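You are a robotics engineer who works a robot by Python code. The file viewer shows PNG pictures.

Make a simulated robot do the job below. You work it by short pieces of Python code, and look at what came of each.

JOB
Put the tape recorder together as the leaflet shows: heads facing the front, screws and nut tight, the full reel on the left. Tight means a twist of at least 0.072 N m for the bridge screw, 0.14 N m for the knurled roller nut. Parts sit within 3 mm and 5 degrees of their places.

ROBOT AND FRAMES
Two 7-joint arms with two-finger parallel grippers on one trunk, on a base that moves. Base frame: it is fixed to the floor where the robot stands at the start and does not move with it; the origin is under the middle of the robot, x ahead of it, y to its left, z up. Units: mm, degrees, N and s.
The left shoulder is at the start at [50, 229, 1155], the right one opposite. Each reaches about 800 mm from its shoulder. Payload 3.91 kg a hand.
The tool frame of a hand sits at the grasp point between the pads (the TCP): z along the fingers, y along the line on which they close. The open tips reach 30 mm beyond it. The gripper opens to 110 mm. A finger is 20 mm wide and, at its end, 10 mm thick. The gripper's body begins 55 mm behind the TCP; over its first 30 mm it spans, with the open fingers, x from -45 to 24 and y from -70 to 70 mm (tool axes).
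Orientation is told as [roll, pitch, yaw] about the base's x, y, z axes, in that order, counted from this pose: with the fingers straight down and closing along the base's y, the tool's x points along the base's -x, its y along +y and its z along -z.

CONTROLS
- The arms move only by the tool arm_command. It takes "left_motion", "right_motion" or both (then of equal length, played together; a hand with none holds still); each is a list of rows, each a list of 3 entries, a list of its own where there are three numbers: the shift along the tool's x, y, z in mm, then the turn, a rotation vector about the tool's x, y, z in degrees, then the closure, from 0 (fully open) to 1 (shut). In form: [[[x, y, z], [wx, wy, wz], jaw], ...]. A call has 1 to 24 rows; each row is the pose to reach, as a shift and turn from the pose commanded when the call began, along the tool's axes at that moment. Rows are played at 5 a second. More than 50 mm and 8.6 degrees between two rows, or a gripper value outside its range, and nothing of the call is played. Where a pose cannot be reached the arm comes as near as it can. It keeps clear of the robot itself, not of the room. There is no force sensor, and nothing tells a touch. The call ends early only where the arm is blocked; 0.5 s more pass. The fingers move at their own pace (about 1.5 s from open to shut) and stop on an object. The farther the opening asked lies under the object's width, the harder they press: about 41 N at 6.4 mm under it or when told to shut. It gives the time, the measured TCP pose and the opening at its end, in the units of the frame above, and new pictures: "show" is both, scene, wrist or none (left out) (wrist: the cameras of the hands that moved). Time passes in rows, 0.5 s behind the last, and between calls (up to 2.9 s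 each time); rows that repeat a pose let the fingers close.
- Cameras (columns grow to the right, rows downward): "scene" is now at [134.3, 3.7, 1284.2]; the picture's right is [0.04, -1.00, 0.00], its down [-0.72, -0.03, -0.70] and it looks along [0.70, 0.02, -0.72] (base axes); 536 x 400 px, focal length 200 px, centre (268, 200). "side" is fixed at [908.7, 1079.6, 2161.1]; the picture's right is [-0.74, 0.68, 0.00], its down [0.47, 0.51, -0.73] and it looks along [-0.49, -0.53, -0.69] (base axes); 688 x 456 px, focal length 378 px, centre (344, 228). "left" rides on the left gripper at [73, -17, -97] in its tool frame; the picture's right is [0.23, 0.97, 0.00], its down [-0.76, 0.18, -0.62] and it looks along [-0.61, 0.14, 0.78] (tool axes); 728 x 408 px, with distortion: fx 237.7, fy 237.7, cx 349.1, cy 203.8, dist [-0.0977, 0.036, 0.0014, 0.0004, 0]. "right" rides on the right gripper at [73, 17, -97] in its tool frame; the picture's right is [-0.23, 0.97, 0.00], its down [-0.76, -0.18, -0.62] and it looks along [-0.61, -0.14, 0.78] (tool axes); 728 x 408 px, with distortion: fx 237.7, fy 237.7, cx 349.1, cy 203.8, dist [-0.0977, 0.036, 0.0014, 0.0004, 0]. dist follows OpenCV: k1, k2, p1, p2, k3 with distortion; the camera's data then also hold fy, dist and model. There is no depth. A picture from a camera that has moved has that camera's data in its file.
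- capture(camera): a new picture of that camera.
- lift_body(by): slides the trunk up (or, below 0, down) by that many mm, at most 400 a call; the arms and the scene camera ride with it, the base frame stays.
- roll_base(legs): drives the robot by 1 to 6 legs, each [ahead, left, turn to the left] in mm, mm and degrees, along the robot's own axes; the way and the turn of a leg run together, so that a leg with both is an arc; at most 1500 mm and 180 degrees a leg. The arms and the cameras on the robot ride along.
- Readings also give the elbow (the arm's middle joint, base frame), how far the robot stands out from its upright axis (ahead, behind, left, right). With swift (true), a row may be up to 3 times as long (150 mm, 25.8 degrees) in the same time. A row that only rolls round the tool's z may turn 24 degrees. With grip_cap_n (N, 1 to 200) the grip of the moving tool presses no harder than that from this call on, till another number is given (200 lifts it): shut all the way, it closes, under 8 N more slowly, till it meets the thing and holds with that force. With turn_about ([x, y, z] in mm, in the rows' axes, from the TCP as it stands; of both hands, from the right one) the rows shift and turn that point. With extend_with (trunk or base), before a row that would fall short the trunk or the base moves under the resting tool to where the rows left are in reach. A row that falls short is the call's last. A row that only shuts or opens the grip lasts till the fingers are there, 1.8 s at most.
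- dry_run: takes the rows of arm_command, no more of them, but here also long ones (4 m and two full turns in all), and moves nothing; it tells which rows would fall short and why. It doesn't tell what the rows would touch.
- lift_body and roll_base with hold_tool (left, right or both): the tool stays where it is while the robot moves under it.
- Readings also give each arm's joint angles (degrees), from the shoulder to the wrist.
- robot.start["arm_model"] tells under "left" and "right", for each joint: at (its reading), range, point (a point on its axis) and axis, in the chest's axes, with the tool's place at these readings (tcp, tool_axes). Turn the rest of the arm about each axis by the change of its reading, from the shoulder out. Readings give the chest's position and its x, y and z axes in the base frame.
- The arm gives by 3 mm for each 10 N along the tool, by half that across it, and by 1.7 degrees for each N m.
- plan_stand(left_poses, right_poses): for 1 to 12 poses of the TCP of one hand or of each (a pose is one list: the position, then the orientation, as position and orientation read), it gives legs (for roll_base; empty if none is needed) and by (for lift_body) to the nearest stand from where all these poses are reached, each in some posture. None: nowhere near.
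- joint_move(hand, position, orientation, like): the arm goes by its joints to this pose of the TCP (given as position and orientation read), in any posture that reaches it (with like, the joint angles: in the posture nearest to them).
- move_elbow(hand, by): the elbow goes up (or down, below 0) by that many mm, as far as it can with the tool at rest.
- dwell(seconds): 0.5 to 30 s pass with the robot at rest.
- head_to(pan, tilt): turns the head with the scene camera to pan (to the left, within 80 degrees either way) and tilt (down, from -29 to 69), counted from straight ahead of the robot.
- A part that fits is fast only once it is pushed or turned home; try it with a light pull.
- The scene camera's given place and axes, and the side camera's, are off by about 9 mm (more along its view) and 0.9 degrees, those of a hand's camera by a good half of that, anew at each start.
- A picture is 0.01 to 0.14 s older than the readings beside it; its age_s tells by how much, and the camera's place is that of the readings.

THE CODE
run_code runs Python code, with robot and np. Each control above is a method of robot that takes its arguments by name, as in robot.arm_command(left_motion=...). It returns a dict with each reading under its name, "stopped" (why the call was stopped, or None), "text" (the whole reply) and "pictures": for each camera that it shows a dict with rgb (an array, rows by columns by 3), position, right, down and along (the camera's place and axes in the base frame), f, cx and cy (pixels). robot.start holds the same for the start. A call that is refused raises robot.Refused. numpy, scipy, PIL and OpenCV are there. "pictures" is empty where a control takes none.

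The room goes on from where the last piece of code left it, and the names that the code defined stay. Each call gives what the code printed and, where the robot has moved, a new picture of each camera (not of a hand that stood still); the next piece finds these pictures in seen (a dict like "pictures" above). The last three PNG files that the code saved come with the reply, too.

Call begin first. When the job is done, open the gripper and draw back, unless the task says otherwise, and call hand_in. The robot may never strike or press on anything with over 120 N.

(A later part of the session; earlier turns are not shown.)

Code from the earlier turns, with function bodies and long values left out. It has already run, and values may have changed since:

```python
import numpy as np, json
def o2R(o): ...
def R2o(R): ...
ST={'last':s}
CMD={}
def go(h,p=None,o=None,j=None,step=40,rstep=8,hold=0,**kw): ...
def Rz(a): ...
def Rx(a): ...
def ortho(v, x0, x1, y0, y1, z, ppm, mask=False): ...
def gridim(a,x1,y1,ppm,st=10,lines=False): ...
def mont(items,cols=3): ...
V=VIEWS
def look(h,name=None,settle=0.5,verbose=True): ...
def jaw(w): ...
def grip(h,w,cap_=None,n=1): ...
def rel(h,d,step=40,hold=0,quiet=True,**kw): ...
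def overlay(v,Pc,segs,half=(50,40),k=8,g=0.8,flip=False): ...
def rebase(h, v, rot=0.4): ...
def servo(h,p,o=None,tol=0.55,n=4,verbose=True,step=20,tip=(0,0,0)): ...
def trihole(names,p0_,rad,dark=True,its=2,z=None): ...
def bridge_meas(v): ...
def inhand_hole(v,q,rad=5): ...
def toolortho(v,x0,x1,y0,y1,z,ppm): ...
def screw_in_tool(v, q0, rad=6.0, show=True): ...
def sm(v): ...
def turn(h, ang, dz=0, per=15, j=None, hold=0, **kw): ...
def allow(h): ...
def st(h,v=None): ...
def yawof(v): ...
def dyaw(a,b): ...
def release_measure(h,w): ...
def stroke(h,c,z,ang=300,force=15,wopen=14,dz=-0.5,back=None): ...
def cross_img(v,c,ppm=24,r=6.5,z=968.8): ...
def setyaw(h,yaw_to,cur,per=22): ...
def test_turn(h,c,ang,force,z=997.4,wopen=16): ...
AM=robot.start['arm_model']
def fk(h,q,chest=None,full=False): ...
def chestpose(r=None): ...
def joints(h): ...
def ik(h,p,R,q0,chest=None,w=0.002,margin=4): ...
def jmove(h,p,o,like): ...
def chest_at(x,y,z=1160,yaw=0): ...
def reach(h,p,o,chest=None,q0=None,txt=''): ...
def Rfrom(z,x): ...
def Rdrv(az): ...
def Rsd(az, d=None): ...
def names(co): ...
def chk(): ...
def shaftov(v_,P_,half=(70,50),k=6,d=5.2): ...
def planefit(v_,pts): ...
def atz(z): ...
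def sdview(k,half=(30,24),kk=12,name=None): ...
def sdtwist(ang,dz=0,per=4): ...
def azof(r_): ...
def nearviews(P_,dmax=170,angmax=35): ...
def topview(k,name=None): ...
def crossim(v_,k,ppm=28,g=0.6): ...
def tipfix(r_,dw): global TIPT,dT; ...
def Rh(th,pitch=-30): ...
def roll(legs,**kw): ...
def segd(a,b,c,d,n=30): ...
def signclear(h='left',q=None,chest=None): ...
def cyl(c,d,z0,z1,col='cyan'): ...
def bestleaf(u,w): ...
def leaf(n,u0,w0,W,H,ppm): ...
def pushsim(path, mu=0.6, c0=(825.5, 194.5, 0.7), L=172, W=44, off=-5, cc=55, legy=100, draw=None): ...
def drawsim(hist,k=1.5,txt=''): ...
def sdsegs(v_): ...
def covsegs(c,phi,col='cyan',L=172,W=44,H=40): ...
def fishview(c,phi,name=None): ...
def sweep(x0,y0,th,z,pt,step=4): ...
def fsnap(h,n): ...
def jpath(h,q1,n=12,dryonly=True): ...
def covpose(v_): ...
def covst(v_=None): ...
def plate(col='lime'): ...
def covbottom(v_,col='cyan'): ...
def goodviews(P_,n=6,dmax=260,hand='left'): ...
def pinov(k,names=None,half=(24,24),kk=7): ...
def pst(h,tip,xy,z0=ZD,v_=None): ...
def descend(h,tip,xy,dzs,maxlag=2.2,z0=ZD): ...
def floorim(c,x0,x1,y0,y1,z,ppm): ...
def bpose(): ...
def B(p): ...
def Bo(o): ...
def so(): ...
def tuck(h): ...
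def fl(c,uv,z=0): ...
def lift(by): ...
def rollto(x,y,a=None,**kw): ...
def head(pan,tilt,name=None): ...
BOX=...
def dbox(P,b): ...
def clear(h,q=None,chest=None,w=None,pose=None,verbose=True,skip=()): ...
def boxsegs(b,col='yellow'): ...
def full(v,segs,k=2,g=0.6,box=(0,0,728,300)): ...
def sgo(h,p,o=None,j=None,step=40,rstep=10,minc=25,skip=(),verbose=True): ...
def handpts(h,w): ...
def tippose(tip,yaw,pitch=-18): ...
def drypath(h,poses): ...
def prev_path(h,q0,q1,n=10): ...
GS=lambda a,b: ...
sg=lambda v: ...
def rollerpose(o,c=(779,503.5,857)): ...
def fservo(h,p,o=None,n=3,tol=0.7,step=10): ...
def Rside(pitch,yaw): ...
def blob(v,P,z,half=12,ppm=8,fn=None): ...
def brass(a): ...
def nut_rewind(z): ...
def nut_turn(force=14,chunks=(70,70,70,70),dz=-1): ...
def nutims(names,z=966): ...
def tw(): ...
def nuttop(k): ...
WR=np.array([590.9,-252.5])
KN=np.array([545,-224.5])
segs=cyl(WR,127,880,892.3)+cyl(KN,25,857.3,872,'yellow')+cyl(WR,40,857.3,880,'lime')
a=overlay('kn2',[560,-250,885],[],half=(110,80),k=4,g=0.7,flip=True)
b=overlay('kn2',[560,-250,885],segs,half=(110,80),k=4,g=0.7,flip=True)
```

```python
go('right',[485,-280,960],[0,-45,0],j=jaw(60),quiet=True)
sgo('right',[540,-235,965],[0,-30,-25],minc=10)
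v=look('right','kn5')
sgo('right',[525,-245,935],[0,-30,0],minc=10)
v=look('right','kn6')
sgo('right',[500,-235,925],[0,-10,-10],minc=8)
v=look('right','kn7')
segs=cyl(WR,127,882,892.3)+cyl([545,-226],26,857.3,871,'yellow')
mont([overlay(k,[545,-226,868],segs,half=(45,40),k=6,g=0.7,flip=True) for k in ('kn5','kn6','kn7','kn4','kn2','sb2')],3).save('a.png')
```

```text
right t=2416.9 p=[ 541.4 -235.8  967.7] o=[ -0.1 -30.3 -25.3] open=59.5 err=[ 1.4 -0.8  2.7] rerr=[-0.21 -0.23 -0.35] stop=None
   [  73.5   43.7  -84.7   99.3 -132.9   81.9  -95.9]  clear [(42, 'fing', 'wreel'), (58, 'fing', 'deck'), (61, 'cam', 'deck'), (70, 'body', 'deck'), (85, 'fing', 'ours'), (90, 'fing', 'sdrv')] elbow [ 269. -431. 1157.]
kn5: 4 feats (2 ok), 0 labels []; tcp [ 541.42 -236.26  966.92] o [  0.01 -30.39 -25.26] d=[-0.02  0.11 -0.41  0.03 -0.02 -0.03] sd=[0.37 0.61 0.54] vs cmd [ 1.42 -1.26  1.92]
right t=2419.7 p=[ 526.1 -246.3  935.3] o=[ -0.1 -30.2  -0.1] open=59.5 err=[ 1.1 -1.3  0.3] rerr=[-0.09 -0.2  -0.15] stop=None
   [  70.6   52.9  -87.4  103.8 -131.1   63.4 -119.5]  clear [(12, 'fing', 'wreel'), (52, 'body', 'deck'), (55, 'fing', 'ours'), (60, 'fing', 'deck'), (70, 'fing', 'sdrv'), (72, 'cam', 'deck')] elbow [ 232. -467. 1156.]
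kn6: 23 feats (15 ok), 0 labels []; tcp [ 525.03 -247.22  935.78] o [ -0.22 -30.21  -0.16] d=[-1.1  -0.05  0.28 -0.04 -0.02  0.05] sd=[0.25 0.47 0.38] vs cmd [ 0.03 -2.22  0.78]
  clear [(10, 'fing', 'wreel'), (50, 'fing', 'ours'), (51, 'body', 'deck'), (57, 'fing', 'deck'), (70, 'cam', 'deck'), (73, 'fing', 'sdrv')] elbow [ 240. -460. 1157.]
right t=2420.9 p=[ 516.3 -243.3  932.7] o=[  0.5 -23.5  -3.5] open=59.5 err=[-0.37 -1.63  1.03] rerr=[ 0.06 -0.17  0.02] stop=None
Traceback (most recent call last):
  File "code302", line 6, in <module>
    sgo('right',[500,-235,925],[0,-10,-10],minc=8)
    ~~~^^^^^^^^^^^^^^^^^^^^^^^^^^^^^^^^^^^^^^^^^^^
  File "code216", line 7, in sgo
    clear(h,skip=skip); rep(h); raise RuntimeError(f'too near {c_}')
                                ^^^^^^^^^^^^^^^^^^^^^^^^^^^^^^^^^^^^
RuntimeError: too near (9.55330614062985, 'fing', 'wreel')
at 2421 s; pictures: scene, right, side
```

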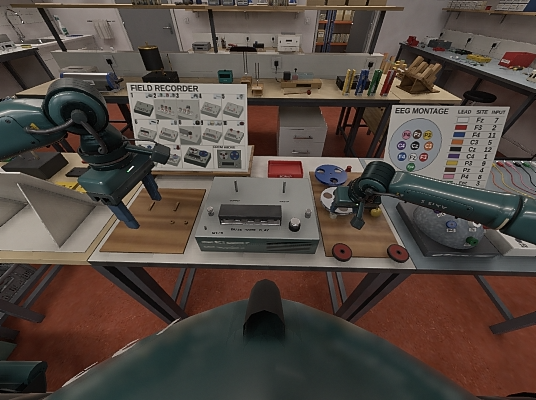

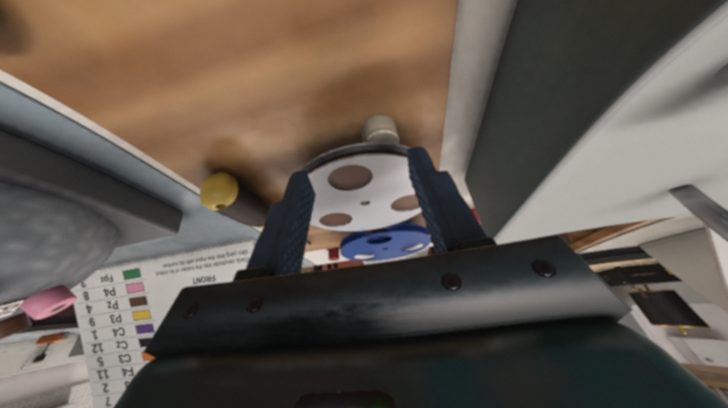

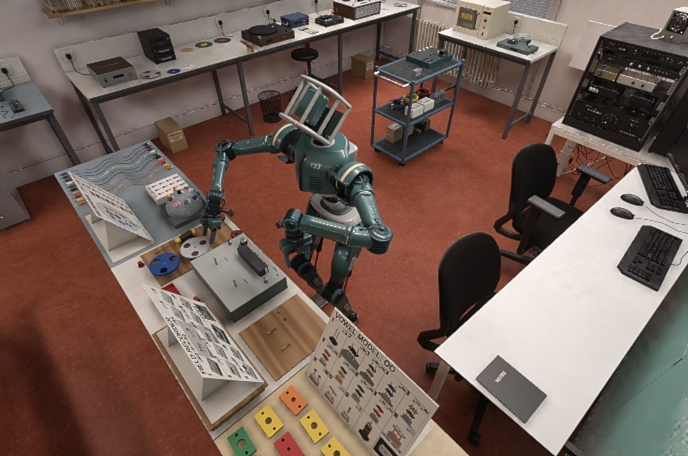

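```python
v=look('right','kn7')
segs=cyl(WR,127,882,892.3)+cyl([545,-226],26,857.3,871,'yellow')
mont([overlay(k,[545,-226,868],segs,half=(45,40),k=6,g=0.7,flip=True) for k in ('kn5','kn6','kn7','kn4','kn2','sb2')],3).save('a.png')
```

```text
kn7: 13 feats (8 ok), 0 labels []; tcp [ 515.8  -243.54  931.86] o [  0.4  -23.49  -3.38] d=[ 0.15  0.1   0.14 -0.01 -0.01  0.02] sd=[0.6  0.62 0.54] vs cmd [-0.87 -1.87  0.19]
at 2421 s; pictures: scene, side, a.png
```

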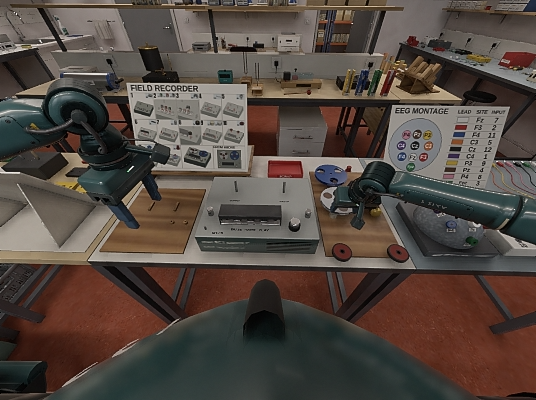

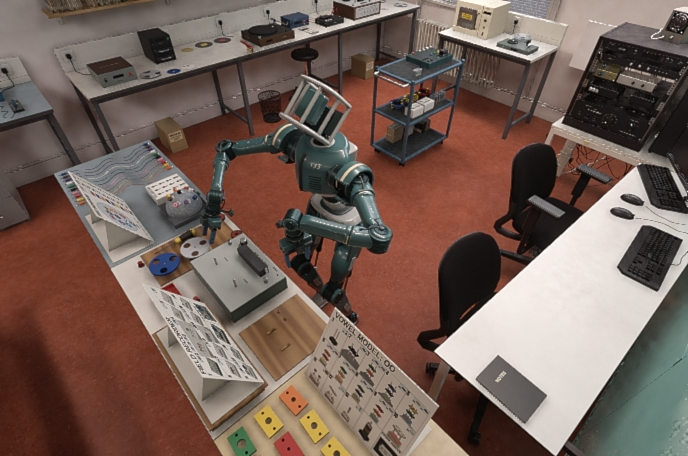

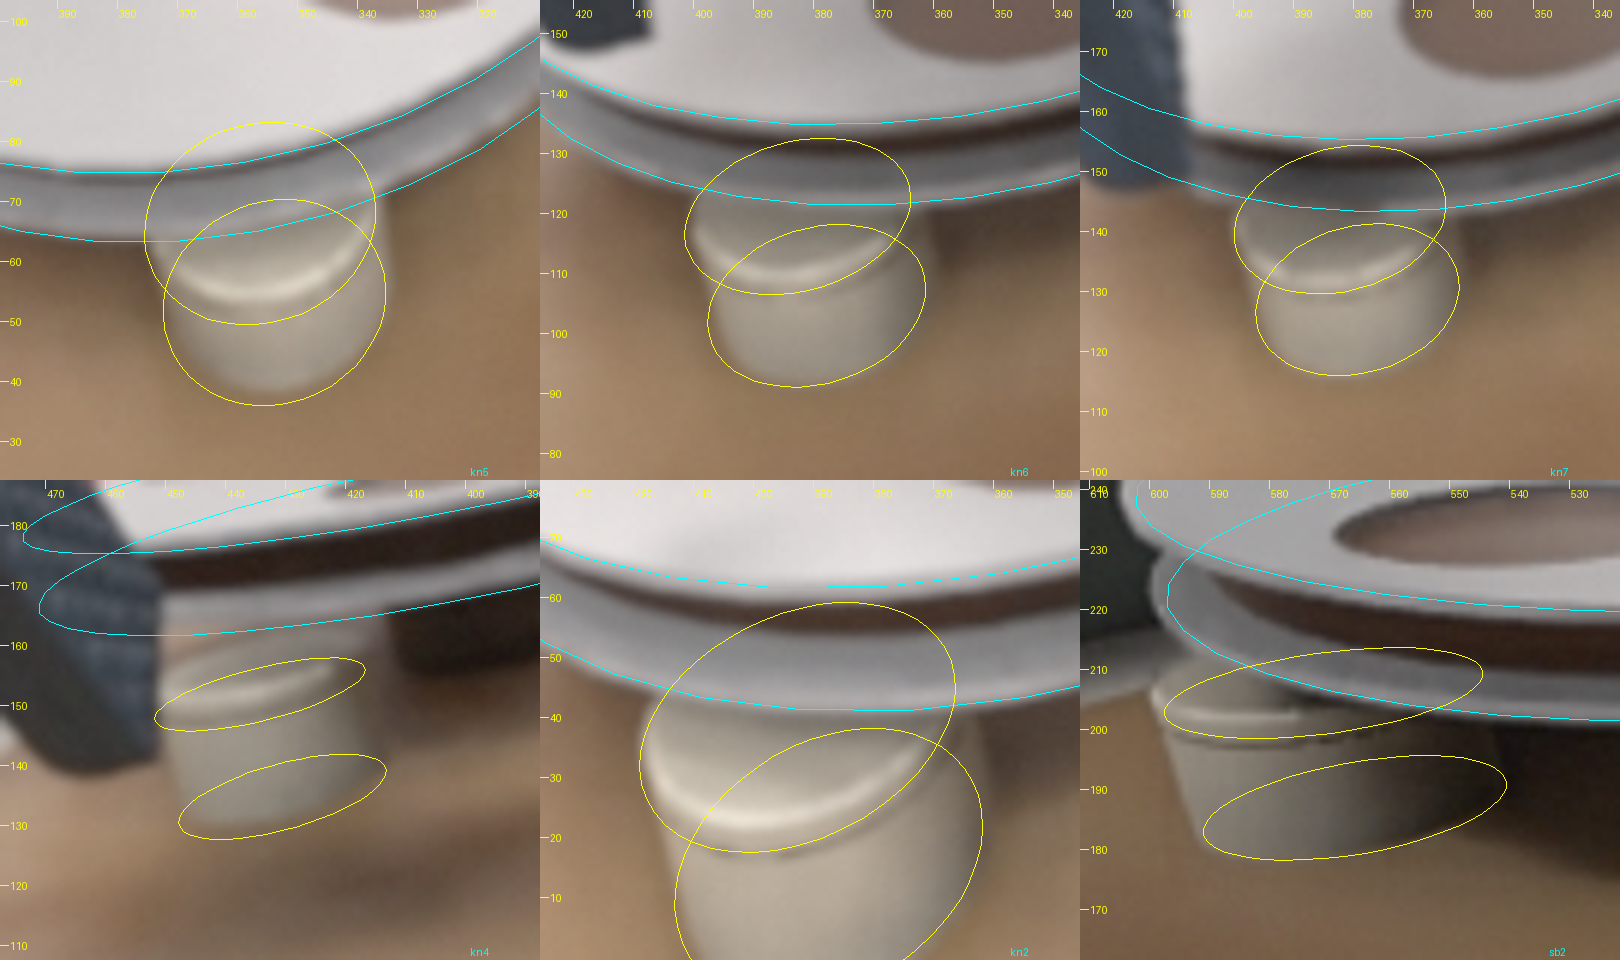

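```python
from scipy.optimize import minimize, differential_evolution
KN=np.array([545,-226.7])
def kpose(x):
    az,th,ro,s,l,z=x
    R=Rz(az)@Rx(ro)@o2R([0,-th,0]); u=Rz(az)@[1,0,0]; w_=Rz(az)@[0,1,0]
    tip=np.array([*KN,z])+s*u+l*w_      # middle of the tips' end
    return tip-31*R[:,2],R,u,w_
g=np.linspace
FP=lambda w:np.array([[x,sg*(w/2+y),z] for sg in (-1,1) for x in (-10,10) for y in (0,5,10.5) for z in g(-10,31,42)])
BP=np.array([[x,y,z] for x in g(-45,24,5) for y in g(-70,70,15) for z in g(-100,-55,6)]+[[x,17+y,z] for x in (55,73,92) for y in (-22,0,22) for z in (-125,-105,-85)])
PADP=np.array([[x,z] for x in g(-10,10,21) for z in g(10,31,22)])
def keval(x):
    p,R,u,w_=kpose(x); out={}
    d=[];b=[]
    for w in (26,34):
        P=p+FP(w)@R.T; rr=np.hypot(*(P[:,:2]-WR).T)-63.5; zz=np.maximum(882-P[:,2],P[:,2]-892.3)
        d.append(np.where((rr>0)&(zz>0),np.hypot(rr,zz),np.maximum(rr,zz)).min()); b.append(P[:,2].min()-857.3)
    out['reel']=min(d); out['board']=min(b); out['deck']=dbox(p+BP@R.T,BOX['deck']).min()
    rs=[]
    for sg in (-1,1):
        P=p+np.c_[PADP[:,0],np.full(len(PADP),sg*13),PADP[:,1]]@R.T; s=(P[:,:2]-KN)@u[:2]
        rs.append((s-3*np.maximum(P[:,2]-870,0)).max())
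    out['reach']=rs; return out
def cost(x):
    o=keval(x); return -min(o['reach'])+5*max(0,1.5-o['reel'])+5*max(0,1.5-o['board'])+max(0,9-o['deck'])+0.02*abs(x[2])
for rb in (0.01,10,20):
    r=differential_evolution(cost,[(-45,0),(10,65),(-rb,rb),(-20,5),(-0.01,0.01),(858,875)],seed=1,maxiter=60,popsize=12,tol=1e-3,polish=False)
    print(np.round(r.x,1),{k:np.round(v,1) for k,v in keval(r.x).items()})
```

```text
[-29.3  15.    0.  -16.8   0.  865.1] {'reel': np.float64(1.5), 'board': np.float64(5.2), 'deck': np.float64(9.0), 'reach': array([-7.2, -7.2])}
[-25.9  20.4   4.6 -15.3   0.  864.5] {'reel': np.float64(1.5), 'board': np.float64(1.5), 'deck': np.float64(9.0), 'reach': array([-5.9, -5.9])}
[-25.5  20.7   4.7 -15.2   0.  864.6] {'reel': np.float64(1.5), 'board': np.float64(1.5), 'deck': np.float64(9.0), 'reach': array([-5.9, -5.9])}
at 2421 s; pictures: none, as the robot has not moved
```

```python
res=[]
for az in (-35,-30,-25,-20,-15,-10):
  for th in (20,30,40,50,60):
    for ro in (0,8,16,24):
        x=np.array([az,th,ro,-30,0,865.]); o=keval(x); x[5]+=1.3-o['board']
        best=None
        for dz in (0,2,4):
            lo,hi=-35,10
            for _ in range(9):
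                m=(lo+hi)/2; y=x.copy(); y[3]=m; y[5]+=dz
                if keval(y)['reel']>1.3: lo=m
                else: hi=m
            y[3]=lo; o=keval(y)
            if best is None or min(o['reach'])>min(best[1]['reach']): best=(y.copy(),o)
        res.append(best)
res.sort(key=lambda a:-min(a[1]['reach']))
for y,o in [a for a in res if a[1]['deck']>3][:10]: print(np.round(y,1),{k:np.round(v,1) for k,v in o.items()})
print()
for y,o in res[:6]: print(np.round(y,1),{k:np.round(v,1) for k,v in o.items()})
```

```text
[-25.   20.    8.  -16.    0.  865.8] {'reel': np.float64(1.4), 'board': np.float64(1.3), 'deck': np.float64(14.5), 'reach': array([-6.6, -9.4])}
[-20.   20.    8.  -16.6   0.  865.8] {'reel': np.float64(1.3), 'board': np.float64(1.3), 'deck': np.float64(15.2), 'reach': array([ -7.2, -10.1])}
[-30.   20.    8.  -16.7   0.  865.8] {'reel': np.float64(1.3), 'board': np.float64(1.3), 'deck': np.float64(13.9), 'reach': array([ -7.3, -10.1])}
[-35.   20.    8.  -17.6   0.  865.8] {'reel': np.float64(1.3), 'board': np.float64(1.3), 'deck': np.float64(12.0), 'reach': array([ -8.2, -11. ])}
[-15.   20.    8.  -17.9   0.  865.8] {'reel': np.float64(1.3), 'board': np.float64(1.3), 'deck': np.float64(16.7), 'reach': array([ -8.5, -11.3])}
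[-10.   20.    8.  -19.2   0.  865.8] {'reel': np.float64(1.3), 'board': np.float64(1.3), 'deck': np.float64(19.5), 'reach': array([ -9.8, -12.6])}
[-15.   30.    8.  -15.9   0.  867.4] {'reel': np.float64(1.4), 'board': np.float64(1.3), 'deck': np.float64(7.5), 'reach': array([ -8.2, -14.7])}
[-10.   30.    8.  -17.2   0.  867.4] {'reel': np.float64(1.4), 'board': np.float64(1.3), 'deck': np.float64(11.6), 'reach': array([ -9.5, -16. ])}
[-10.   40.    8.  -15.8   0.  868.8] {'reel': np.float64(1.3), 'board': np.float64(1.3), 'deck': np.float64(6.8), 'reach': array([-12.4, -16.5])}
[-10.   60.   16.  -16.4   0.  874.5] {'reel': np.float64(1.3), 'board': np.float64(1.3), 'deck': np.float64(5.1), 'reach': array([-17.1, -21.4])}

[-30.   30.    0.  -12.1   0.  863.6] {'reel': np.float64(1.3), 'board': np.float64(1.3), 'deck': np.float64(-14.9), 'reach': array([-3.4, -3.4])}
[-25.   30.    0.  -12.8   0.  863.6] {'reel': np.float64(1.3), 'board': np.float64(1.3), 'deck': np.float64(-14.9), 'reach': array([-4.1, -4.1])}
[-35.   30.    0.  -13.    0.  863.6] {'reel': np.float64(1.3), 'board': np.float64(1.3), 'deck': np.float64(-14.9), 'reach': array([-4.4, -4.4])}
[-30.   40.    0.  -10.1   0.  865. ] {'reel': np.float64(1.3), 'board': np.float64(1.3), 'deck': np.float64(-27.7), 'reach': array([-4.5, -4.5])}
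[-30.   20.    0.  -14.4   0.  862. ] {'reel': np.float64(1.3), 'board': np.float64(1.3), 'deck': np.float64(1.6), 'reach': array([-5., -5.])}
[-20.   30.    0.  -13.8   0.  863.6] {'reel': np.float64(1.3), 'board': np.float64(1.3), 'deck': np.float64(-6.9), 'reach': array([-5.2, -5.2])}
at 2421 s; pictures: none, as the robot has not moved
```

```python
BOX['deck']=([401,-141,850],[662,192,933.1])
def cost(x):
    o=keval(x); return -min(o['reach'])+5*max(0,1.0-o['reel'])+5*max(0,1.2-o['board'])+max(0,6-o['deck'])
r=differential_evolution(cost,[(-35,-15),(15,35),(0,10),(-20,-8),(-0.01,0.01),(861,868)],seed=2,maxiter=80,popsize=12,tol=1e-4,polish=False)
XK=r.x; print(np.round(XK,1),{k:np.round(v,1) for k,v in keval(XK).items()})
p,R,u,w_=kpose(XK); print(p,R2o(R))
for k,a in handpts('right',34).items():
    P=p+a@R.T; d=dbox(P,BOX['deck']); print(k,round(d.min(),1),np.round(P[d.argmin()]),a[d.argmin()])
drypath('right',[(p-R[:,2]*60,R),(p,R),(p+[-30,0,0],R)])
```

```text
[-25.9  22.5   4.3 -14.1   0.  864.5] {'reel': np.float64(1.0), 'board': np.float64(1.3), 'deck': np.float64(6.1), 'reach': array([-4.8, -4.8])}
[ 520.72 -217.3   893.03] [  4.65 -22.43 -27.66]
body 6.7 [ 511. -138.  940.] [ 24.  70. -55.]
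cam 6.1 [ 431. -134.  939.] [ 92  39 -85]
fing 37.8 [ 506. -178.  942.] [ 10.  33. -55.]
every row is in reach
at 2421 s; pictures: scene, side
```

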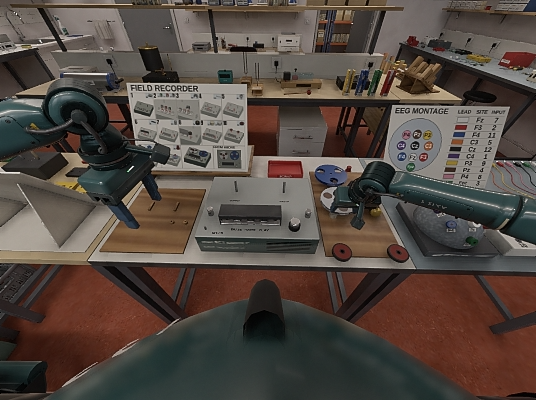

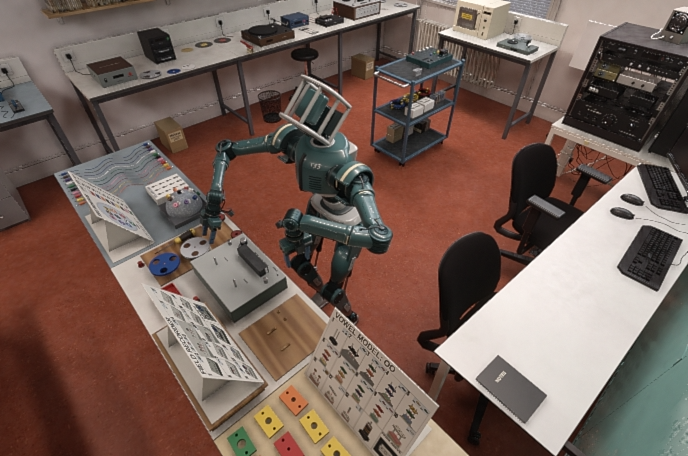

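```python
BOX['guideR']=([469,-129,933],[488,-110,958]); BOX['guideL']=([474,156,933],[493,175,958]); BOX['roller']=([417,-91,933],[457,-60,966])
BOX['spL']=([580,97,933],[589,106,979]); BOX['spR']=([577,-59,933],[586,-50,979])
PK,RK,UK,WK=kpose(XK)
for t in (60,40,20,0):
    pp=PK-RK[:,2]*t-UK*1.5
    print(t,[(round(float(dbox(pp+a@RK.T,BOX[b]).min())),k,b) for k,a in handpts('right',34).items() for b in ('guideR','roller','deck','platL') if dbox(pp+a@RK.T,BOX[b]).min()<40])
rel('right',[0,0,30],quiet=True)
go('right',PK-RK[:,2]*65-UK*2,RK,j=jaw(35),quiet=True)
v=servo('right',PK-RK[:,2]*35-UK*2,RK,tol=0.6,n=3,step=10)
def fingsegs(v,w=None,col='lime'):
    p,R=v['T']; w=v['open'] if w is None else w; out=[]
    for sg in (-1,1):
        out.append(([p+R@np.array([x,sg*w/2,z]) for x,z in ((10,0),(10,31),(-10,31),(-10,0))],col))
    return out
segs=cyl(WR,127,882,892.3)+cyl(KN,26,857.3,871,'yellow')
overlay(v,[*KN,868],segs+fingsegs(v),half=(70,55),k=7,g=0.7,flip=True).save('a.png')
```

```text
60 [(37, 'body', 'guideR'), (39, 'fing', 'deck')]
40 [(20, 'body', 'guideR'), (39, 'cam', 'roller'), (39, 'fing', 'deck')]
20 [(16, 'body', 'guideR'), (25, 'body', 'deck'), (28, 'cam', 'guideR'), (39, 'cam', 'roller'), (24, 'cam', 'deck')]
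0 [(15, 'body', 'guideR'), (7, 'body', 'deck'), (22, 'cam', 'guideR'), (39, 'cam', 'roller'), (6, 'cam', 'deck'), (37, 'fing', 'deck')]
 r1605 err [-0.97 -1.77  0.37] rerr [-0.17 -0.2  -0.23] sd [1. 1. 1.] open 35.0
 r1606 err [-0.74  0.99  0.02] rerr [-0.18 -0.21 -0.15] sd [0.47 0.67 0.57] open 35.0
 r1607 err [ 1.1  -0.98 -0.23] rerr [-0.18 -0.17 -0.21] sd [0.46 0.66 0.56] open 35.0
at 2427 s; pictures: scene, right, side, a.png
```

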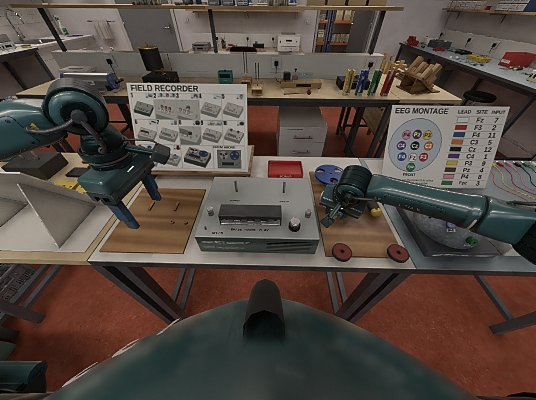

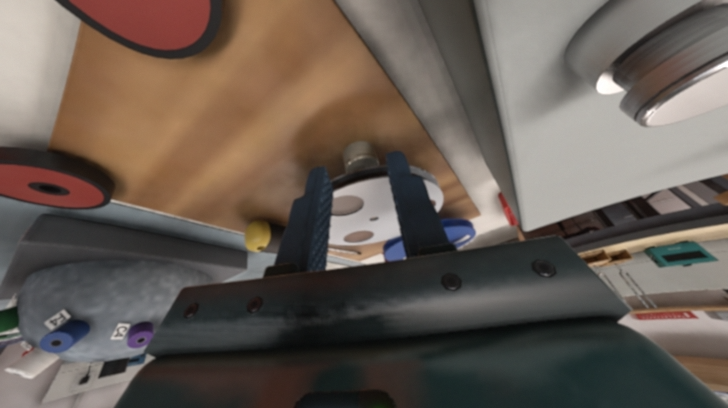

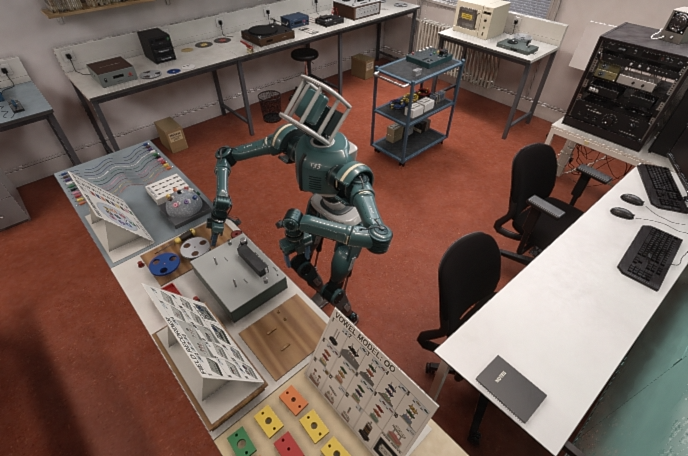

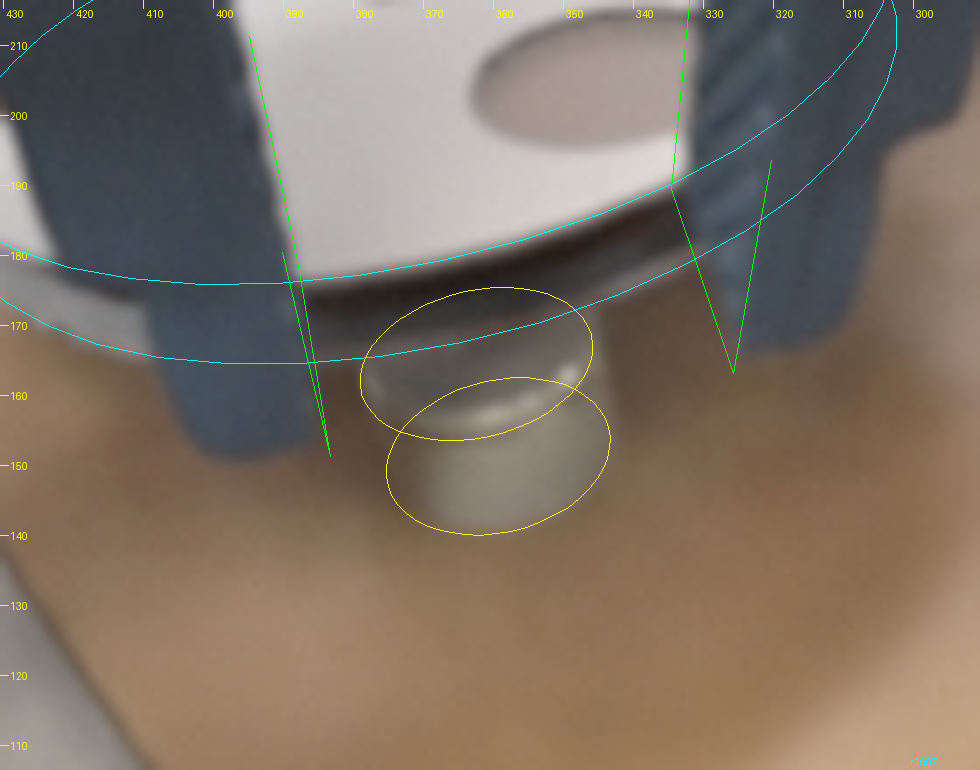

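```python
def kstate(v):
    p,R=v['T']; P=p+FP(v['open']+2)@R.T; rr=np.hypot(*(P[:,:2]-WR).T)-63.5; zz=np.maximum(882-P[:,2],P[:,2]-892.3)
    print(v['name'],'err',np.round(p-PK,1),'s',round((p-PK)@UK,1),'l',round((p-PK)@WK,1),'reel',round(np.where((rr>0)&(zz>0),np.hypot(rr,zz),np.maximum(rr,zz)).min(),1),'board',round(P[:,2].min()-857.3,1),'lag',np.round(p-CMD['right'][0],1),'open',v['open'])
go('right',PK-RK[:,2]*15-UK*3,RK,step=6,quiet=True); v=look('right',verbose=False); kstate(v)
go('right',PK-RK[:,2]*2-UK*2.5,RK,step=4,quiet=True); v=look('right',verbose=False); kstate(v)
overlay(v,[*KN,868],segs+fingsegs(v),half=(70,55),k=7,g=0.6,flip=True).save('a.png')
```

```text
r1608 err [-9.2  3.6 15.3] s -9.8 l -0.8 reel 5.7 board 16.5 lag [-0.9  0.7  1.5] open 35.0
r1609 err [-2.1  2.1  3.8] s -2.8 l 1.0 reel 2.9 board 5.0 lag [0.9 0.8 2. ] open 35.0
at 2430 s; pictures: scene, right, side, a.png
```

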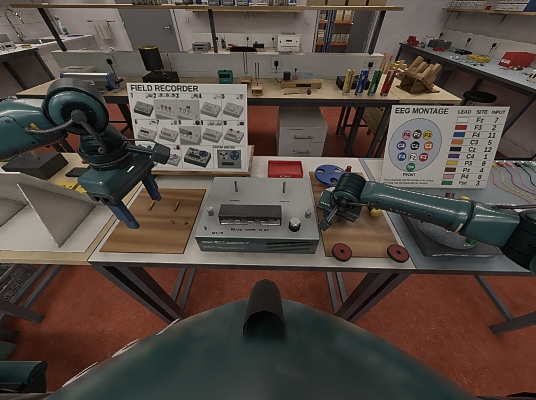

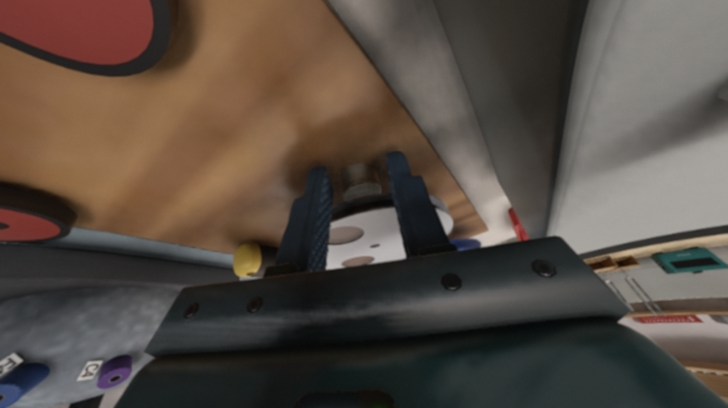

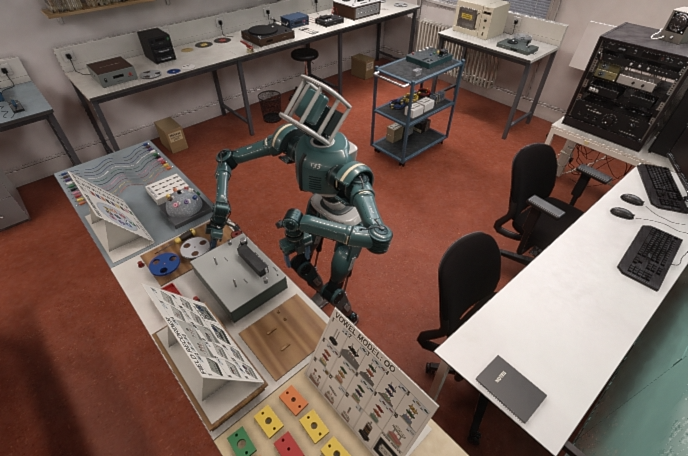

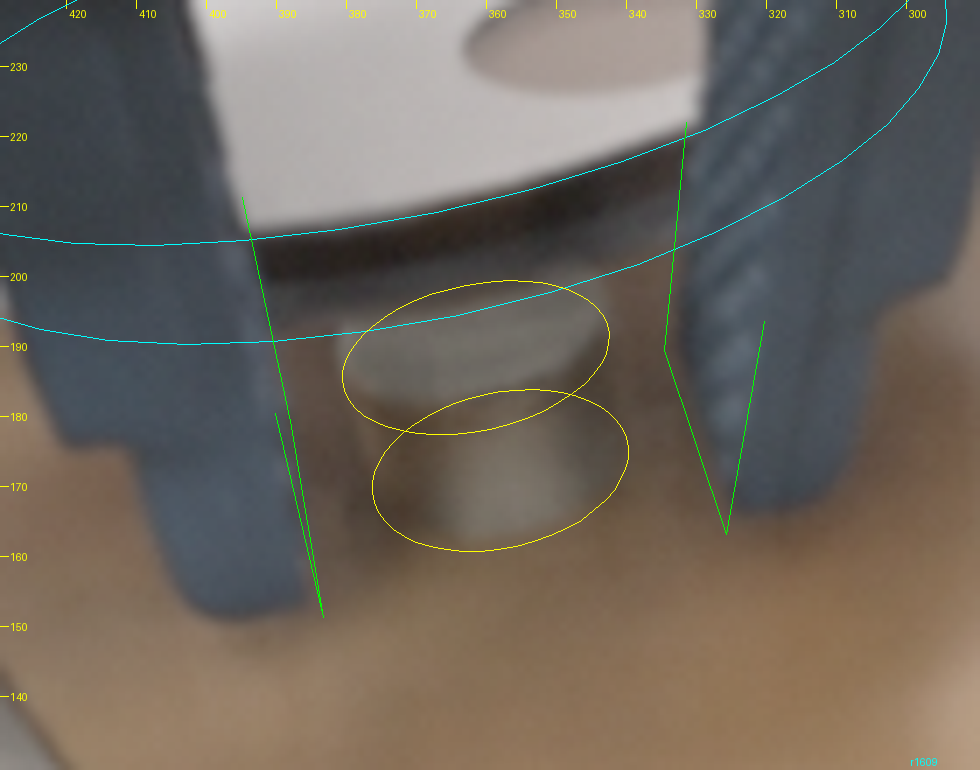

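```python
rel('right',[2,-2,-2],step=2,quiet=True); v=look('right',verbose=False); kstate(v)
overlay(v,[*KN,868],segs+fingsegs(v),half=(70,55),k=7,g=0.6,flip=True).save('a.png')
```

```text
r1610 err [0.6 0.7 0.9] s 0.2 l 0.9 reel 1.4 board 2.1 lag [1.6 1.4 1.1] open 35.0
at 2431 s; pictures: scene, side, a.png
```

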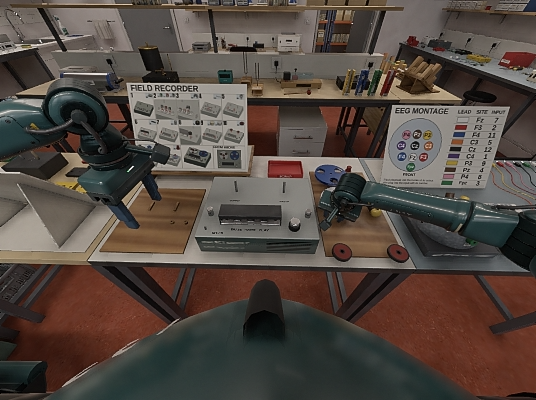

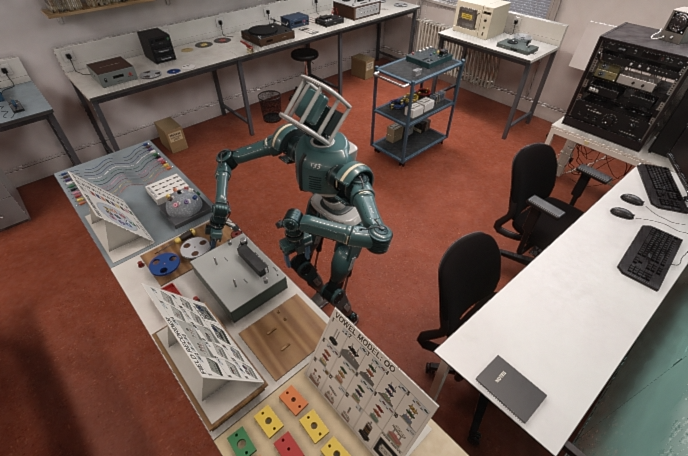

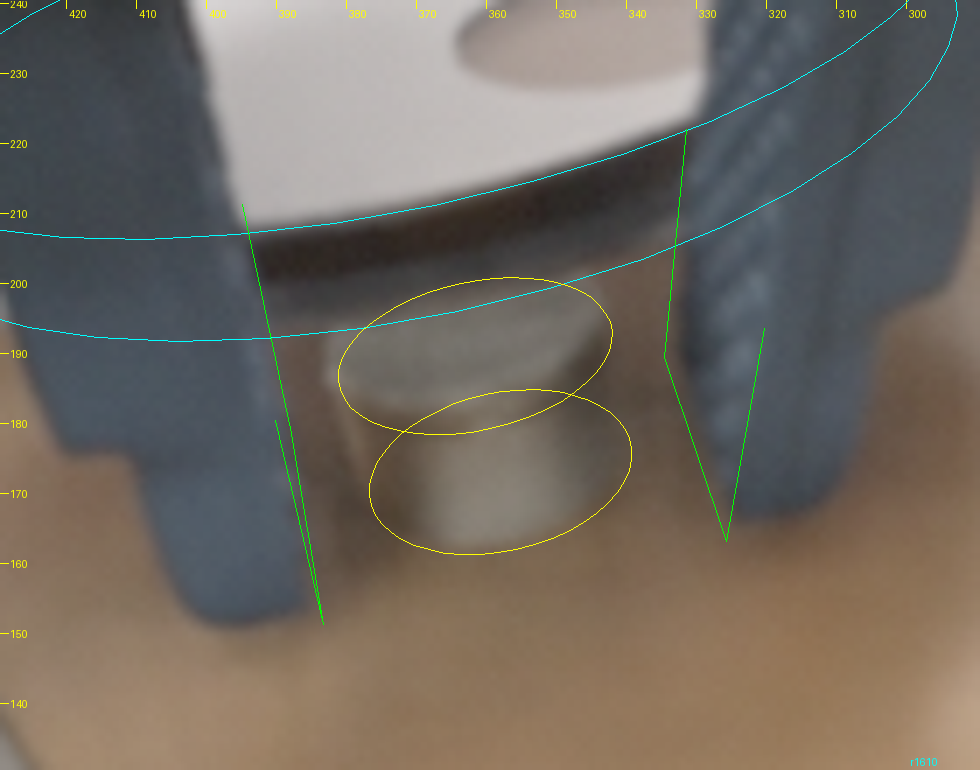

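```python
grip('right',0,6,5); v=look('right',verbose=False); kstate(v)
overlay(v,[*KN,868],segs+fingsegs(v),half=(70,55),k=7,g=0.6,flip=True).save('a.png')
```

```text
r1611 err [0.6 0.7 1. ] s 0.2 l 0.9 reel -0.6 board 3.5 lag [1.6 1.4 1.1] open 0.0
at 2435 s; pictures: scene, right, side, a.png
```

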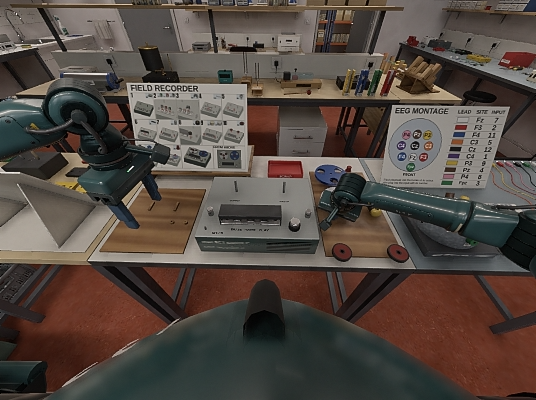

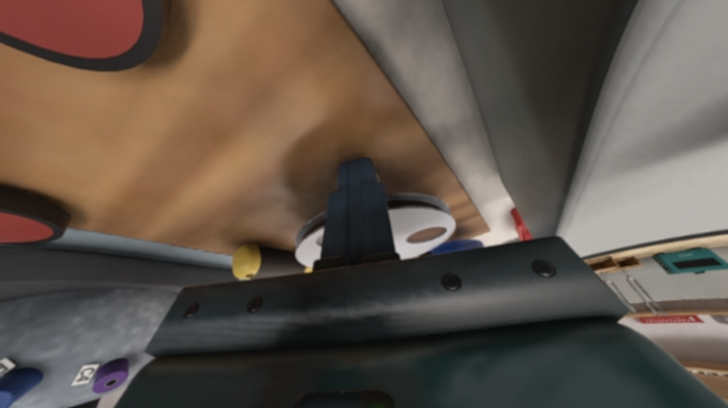

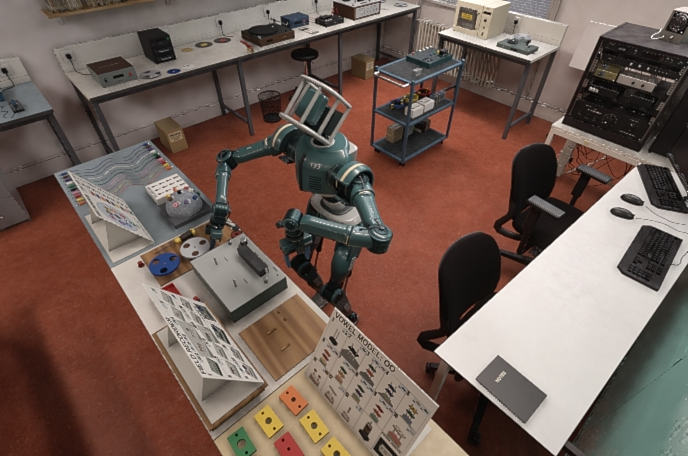

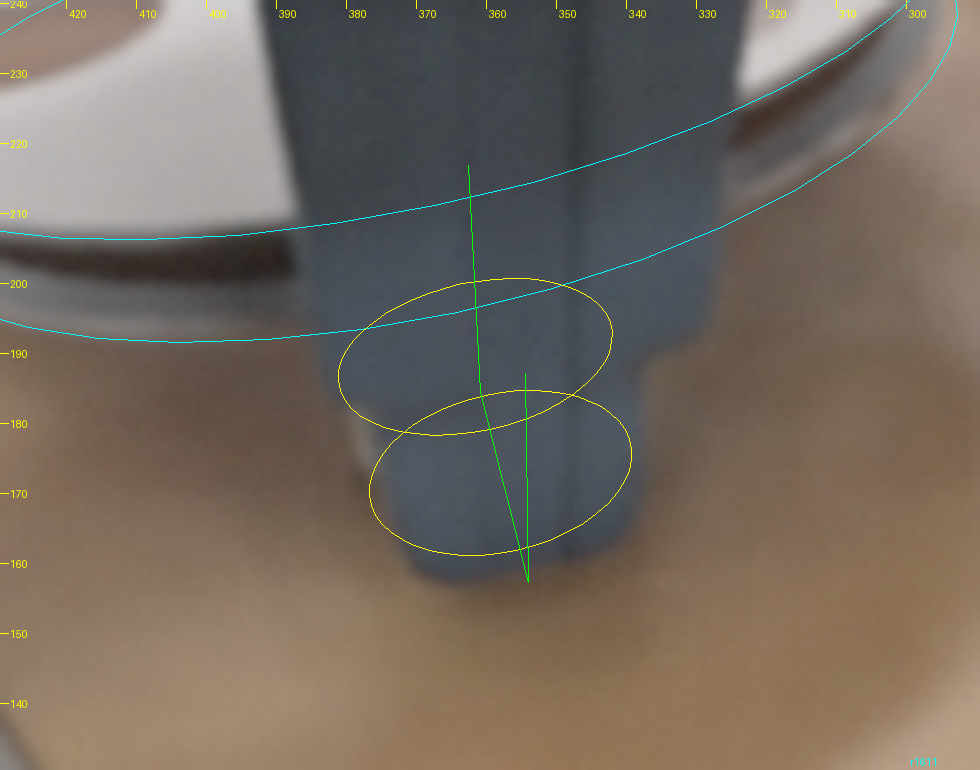

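```python
go('right',CMD['right'][0]-UK*2,RK,step=2,quiet=True)
go('right',CMD['right'][0]-RK[:,2]*50,RK,step=8,quiet=True)
grip('right',80,20,3)
v=look('right','kn8')
overlay(v,[*KN,868],segs,half=(90,60),k=6,g=0.6,flip=True).save('a.png')
```

```text
kn8: 1 feats (0 ok), 0 labels []; tcp [ 500.01 -211.7   939.9 ] o [  4.63 -22.69 -27.87] d=[-0.03 -0.05  0.01 -0.    0.   -0.01] sd=[0.7 0.7 0.7] vs cmd [0.81 0.18 0.96]
at 2440 s; pictures: scene, right, side, a.png
```

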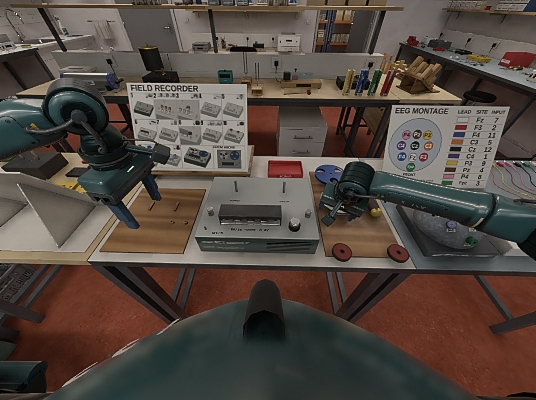

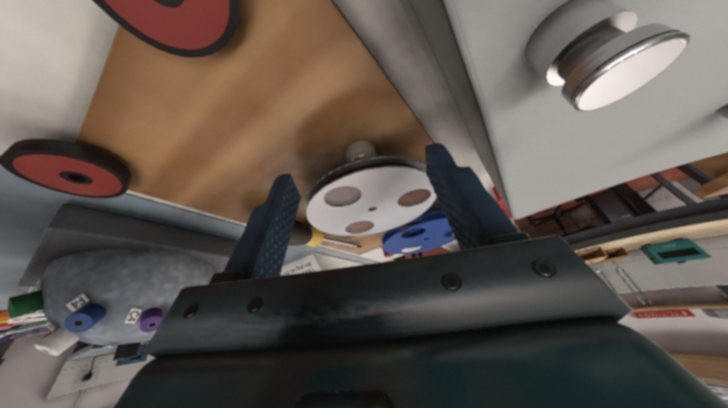

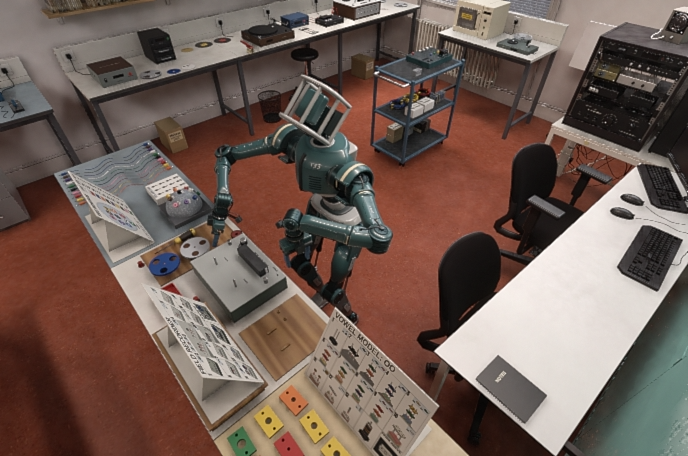

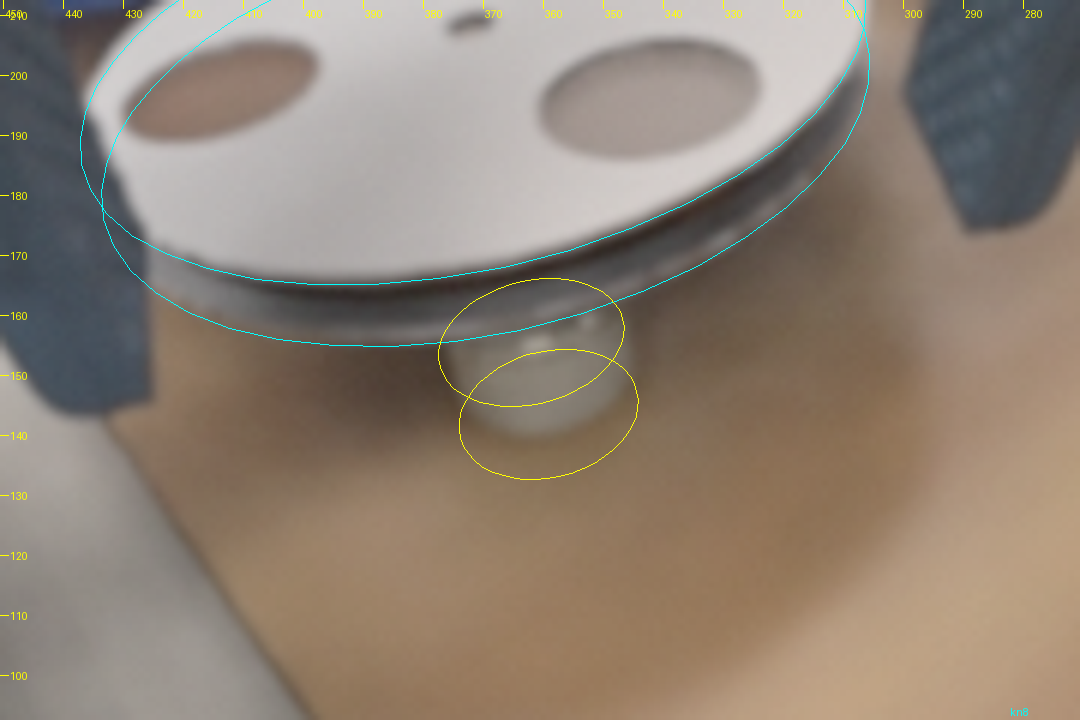

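```python
go('right',CMD['right'][0]-RK[:,2]*50,RK,step=15,quiet=True)
go('right',[480,-280,1060],[0,0,0],quiet=True)
am=robot.start['arm_model']
for h in ('left','right'):
    js=am[h]['joints'] if 'joints' in am[h] else am[h]
    print(h,[j['range'] for j in js] if isinstance(js,list) else js.keys())
```

```text
left dict_keys(['at', 'range', 'point', 'axis', 'slides', 'tcp', 'tool_axes'])
right dict_keys(['at', 'range', 'point', 'axis', 'slides', 'tcp', 'tool_axes'])
at 2442 s; pictures: scene, right, side
```

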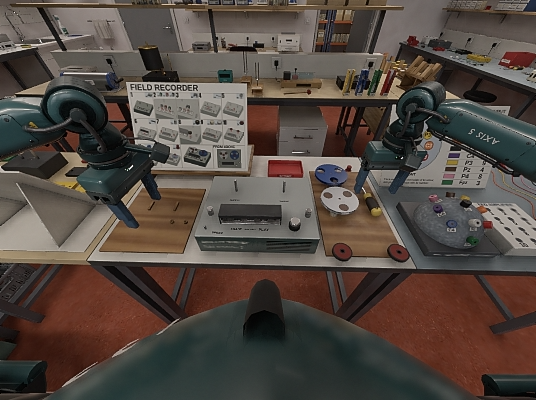

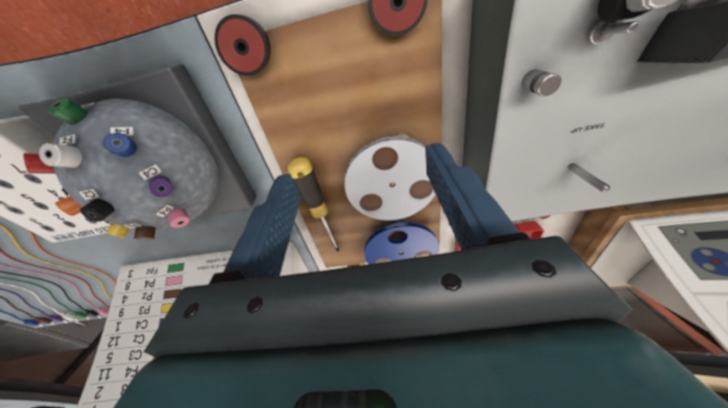

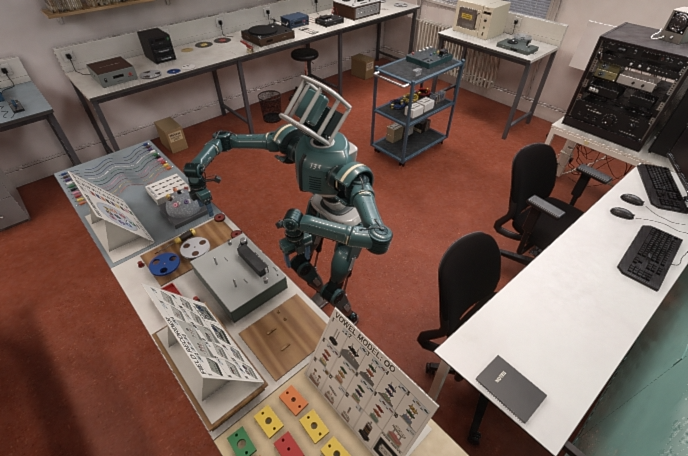

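```python
for h in ('left','right'): print(h,np.array(AM[h]['range']).tolist(), joints(h))
v=look('right','rb0')
print(chestpose()[0], ST['last']['stands out'], ST['last']['robot x, y, heading'])
a=ortho(v,500,830,-410,-150,892,3); gridim(a,830,-150,3,20).save('a.png')
```

```text
left [[-66.0, 170.0], [-23.0, 147.0], [-147.0, 147.0], [2.0, 144.0], [-164.0, 164.0], [-115.0, 115.0], [-172.0, 172.0]] [ 92.2  62.9 -81.4 118.5 -84.3  98.8 -43.9]
right [[-66.0, 170.0], [-23.0, 147.0], [-147.0, 147.0], [2.0, 144.0], [-164.0, 164.0], [-115.0, 115.0], [-172.0, 172.0]] [  85.3   52.1  -78.2   94.7  -92.2   98.1 -137.7]
rb0: 13 feats (9 ok), 2 labels [0.1 0.1]; tcp [ 479.69 -278.31 1060.15] o [ 0.06 -0.08 -0.33] d=[ 0.11  0.48  0.01 -0.02  0.04 -0.03] sd=[0.39 0.4  0.47] vs cmd [-0.31  1.69  0.15]
[  -9.9   -1.5 1221.3] [537.0, 295.0, 560.0, 529.0] [-10.5, -1.1, 0.1]
at 2443 s; pictures: scene, side, a.png
```

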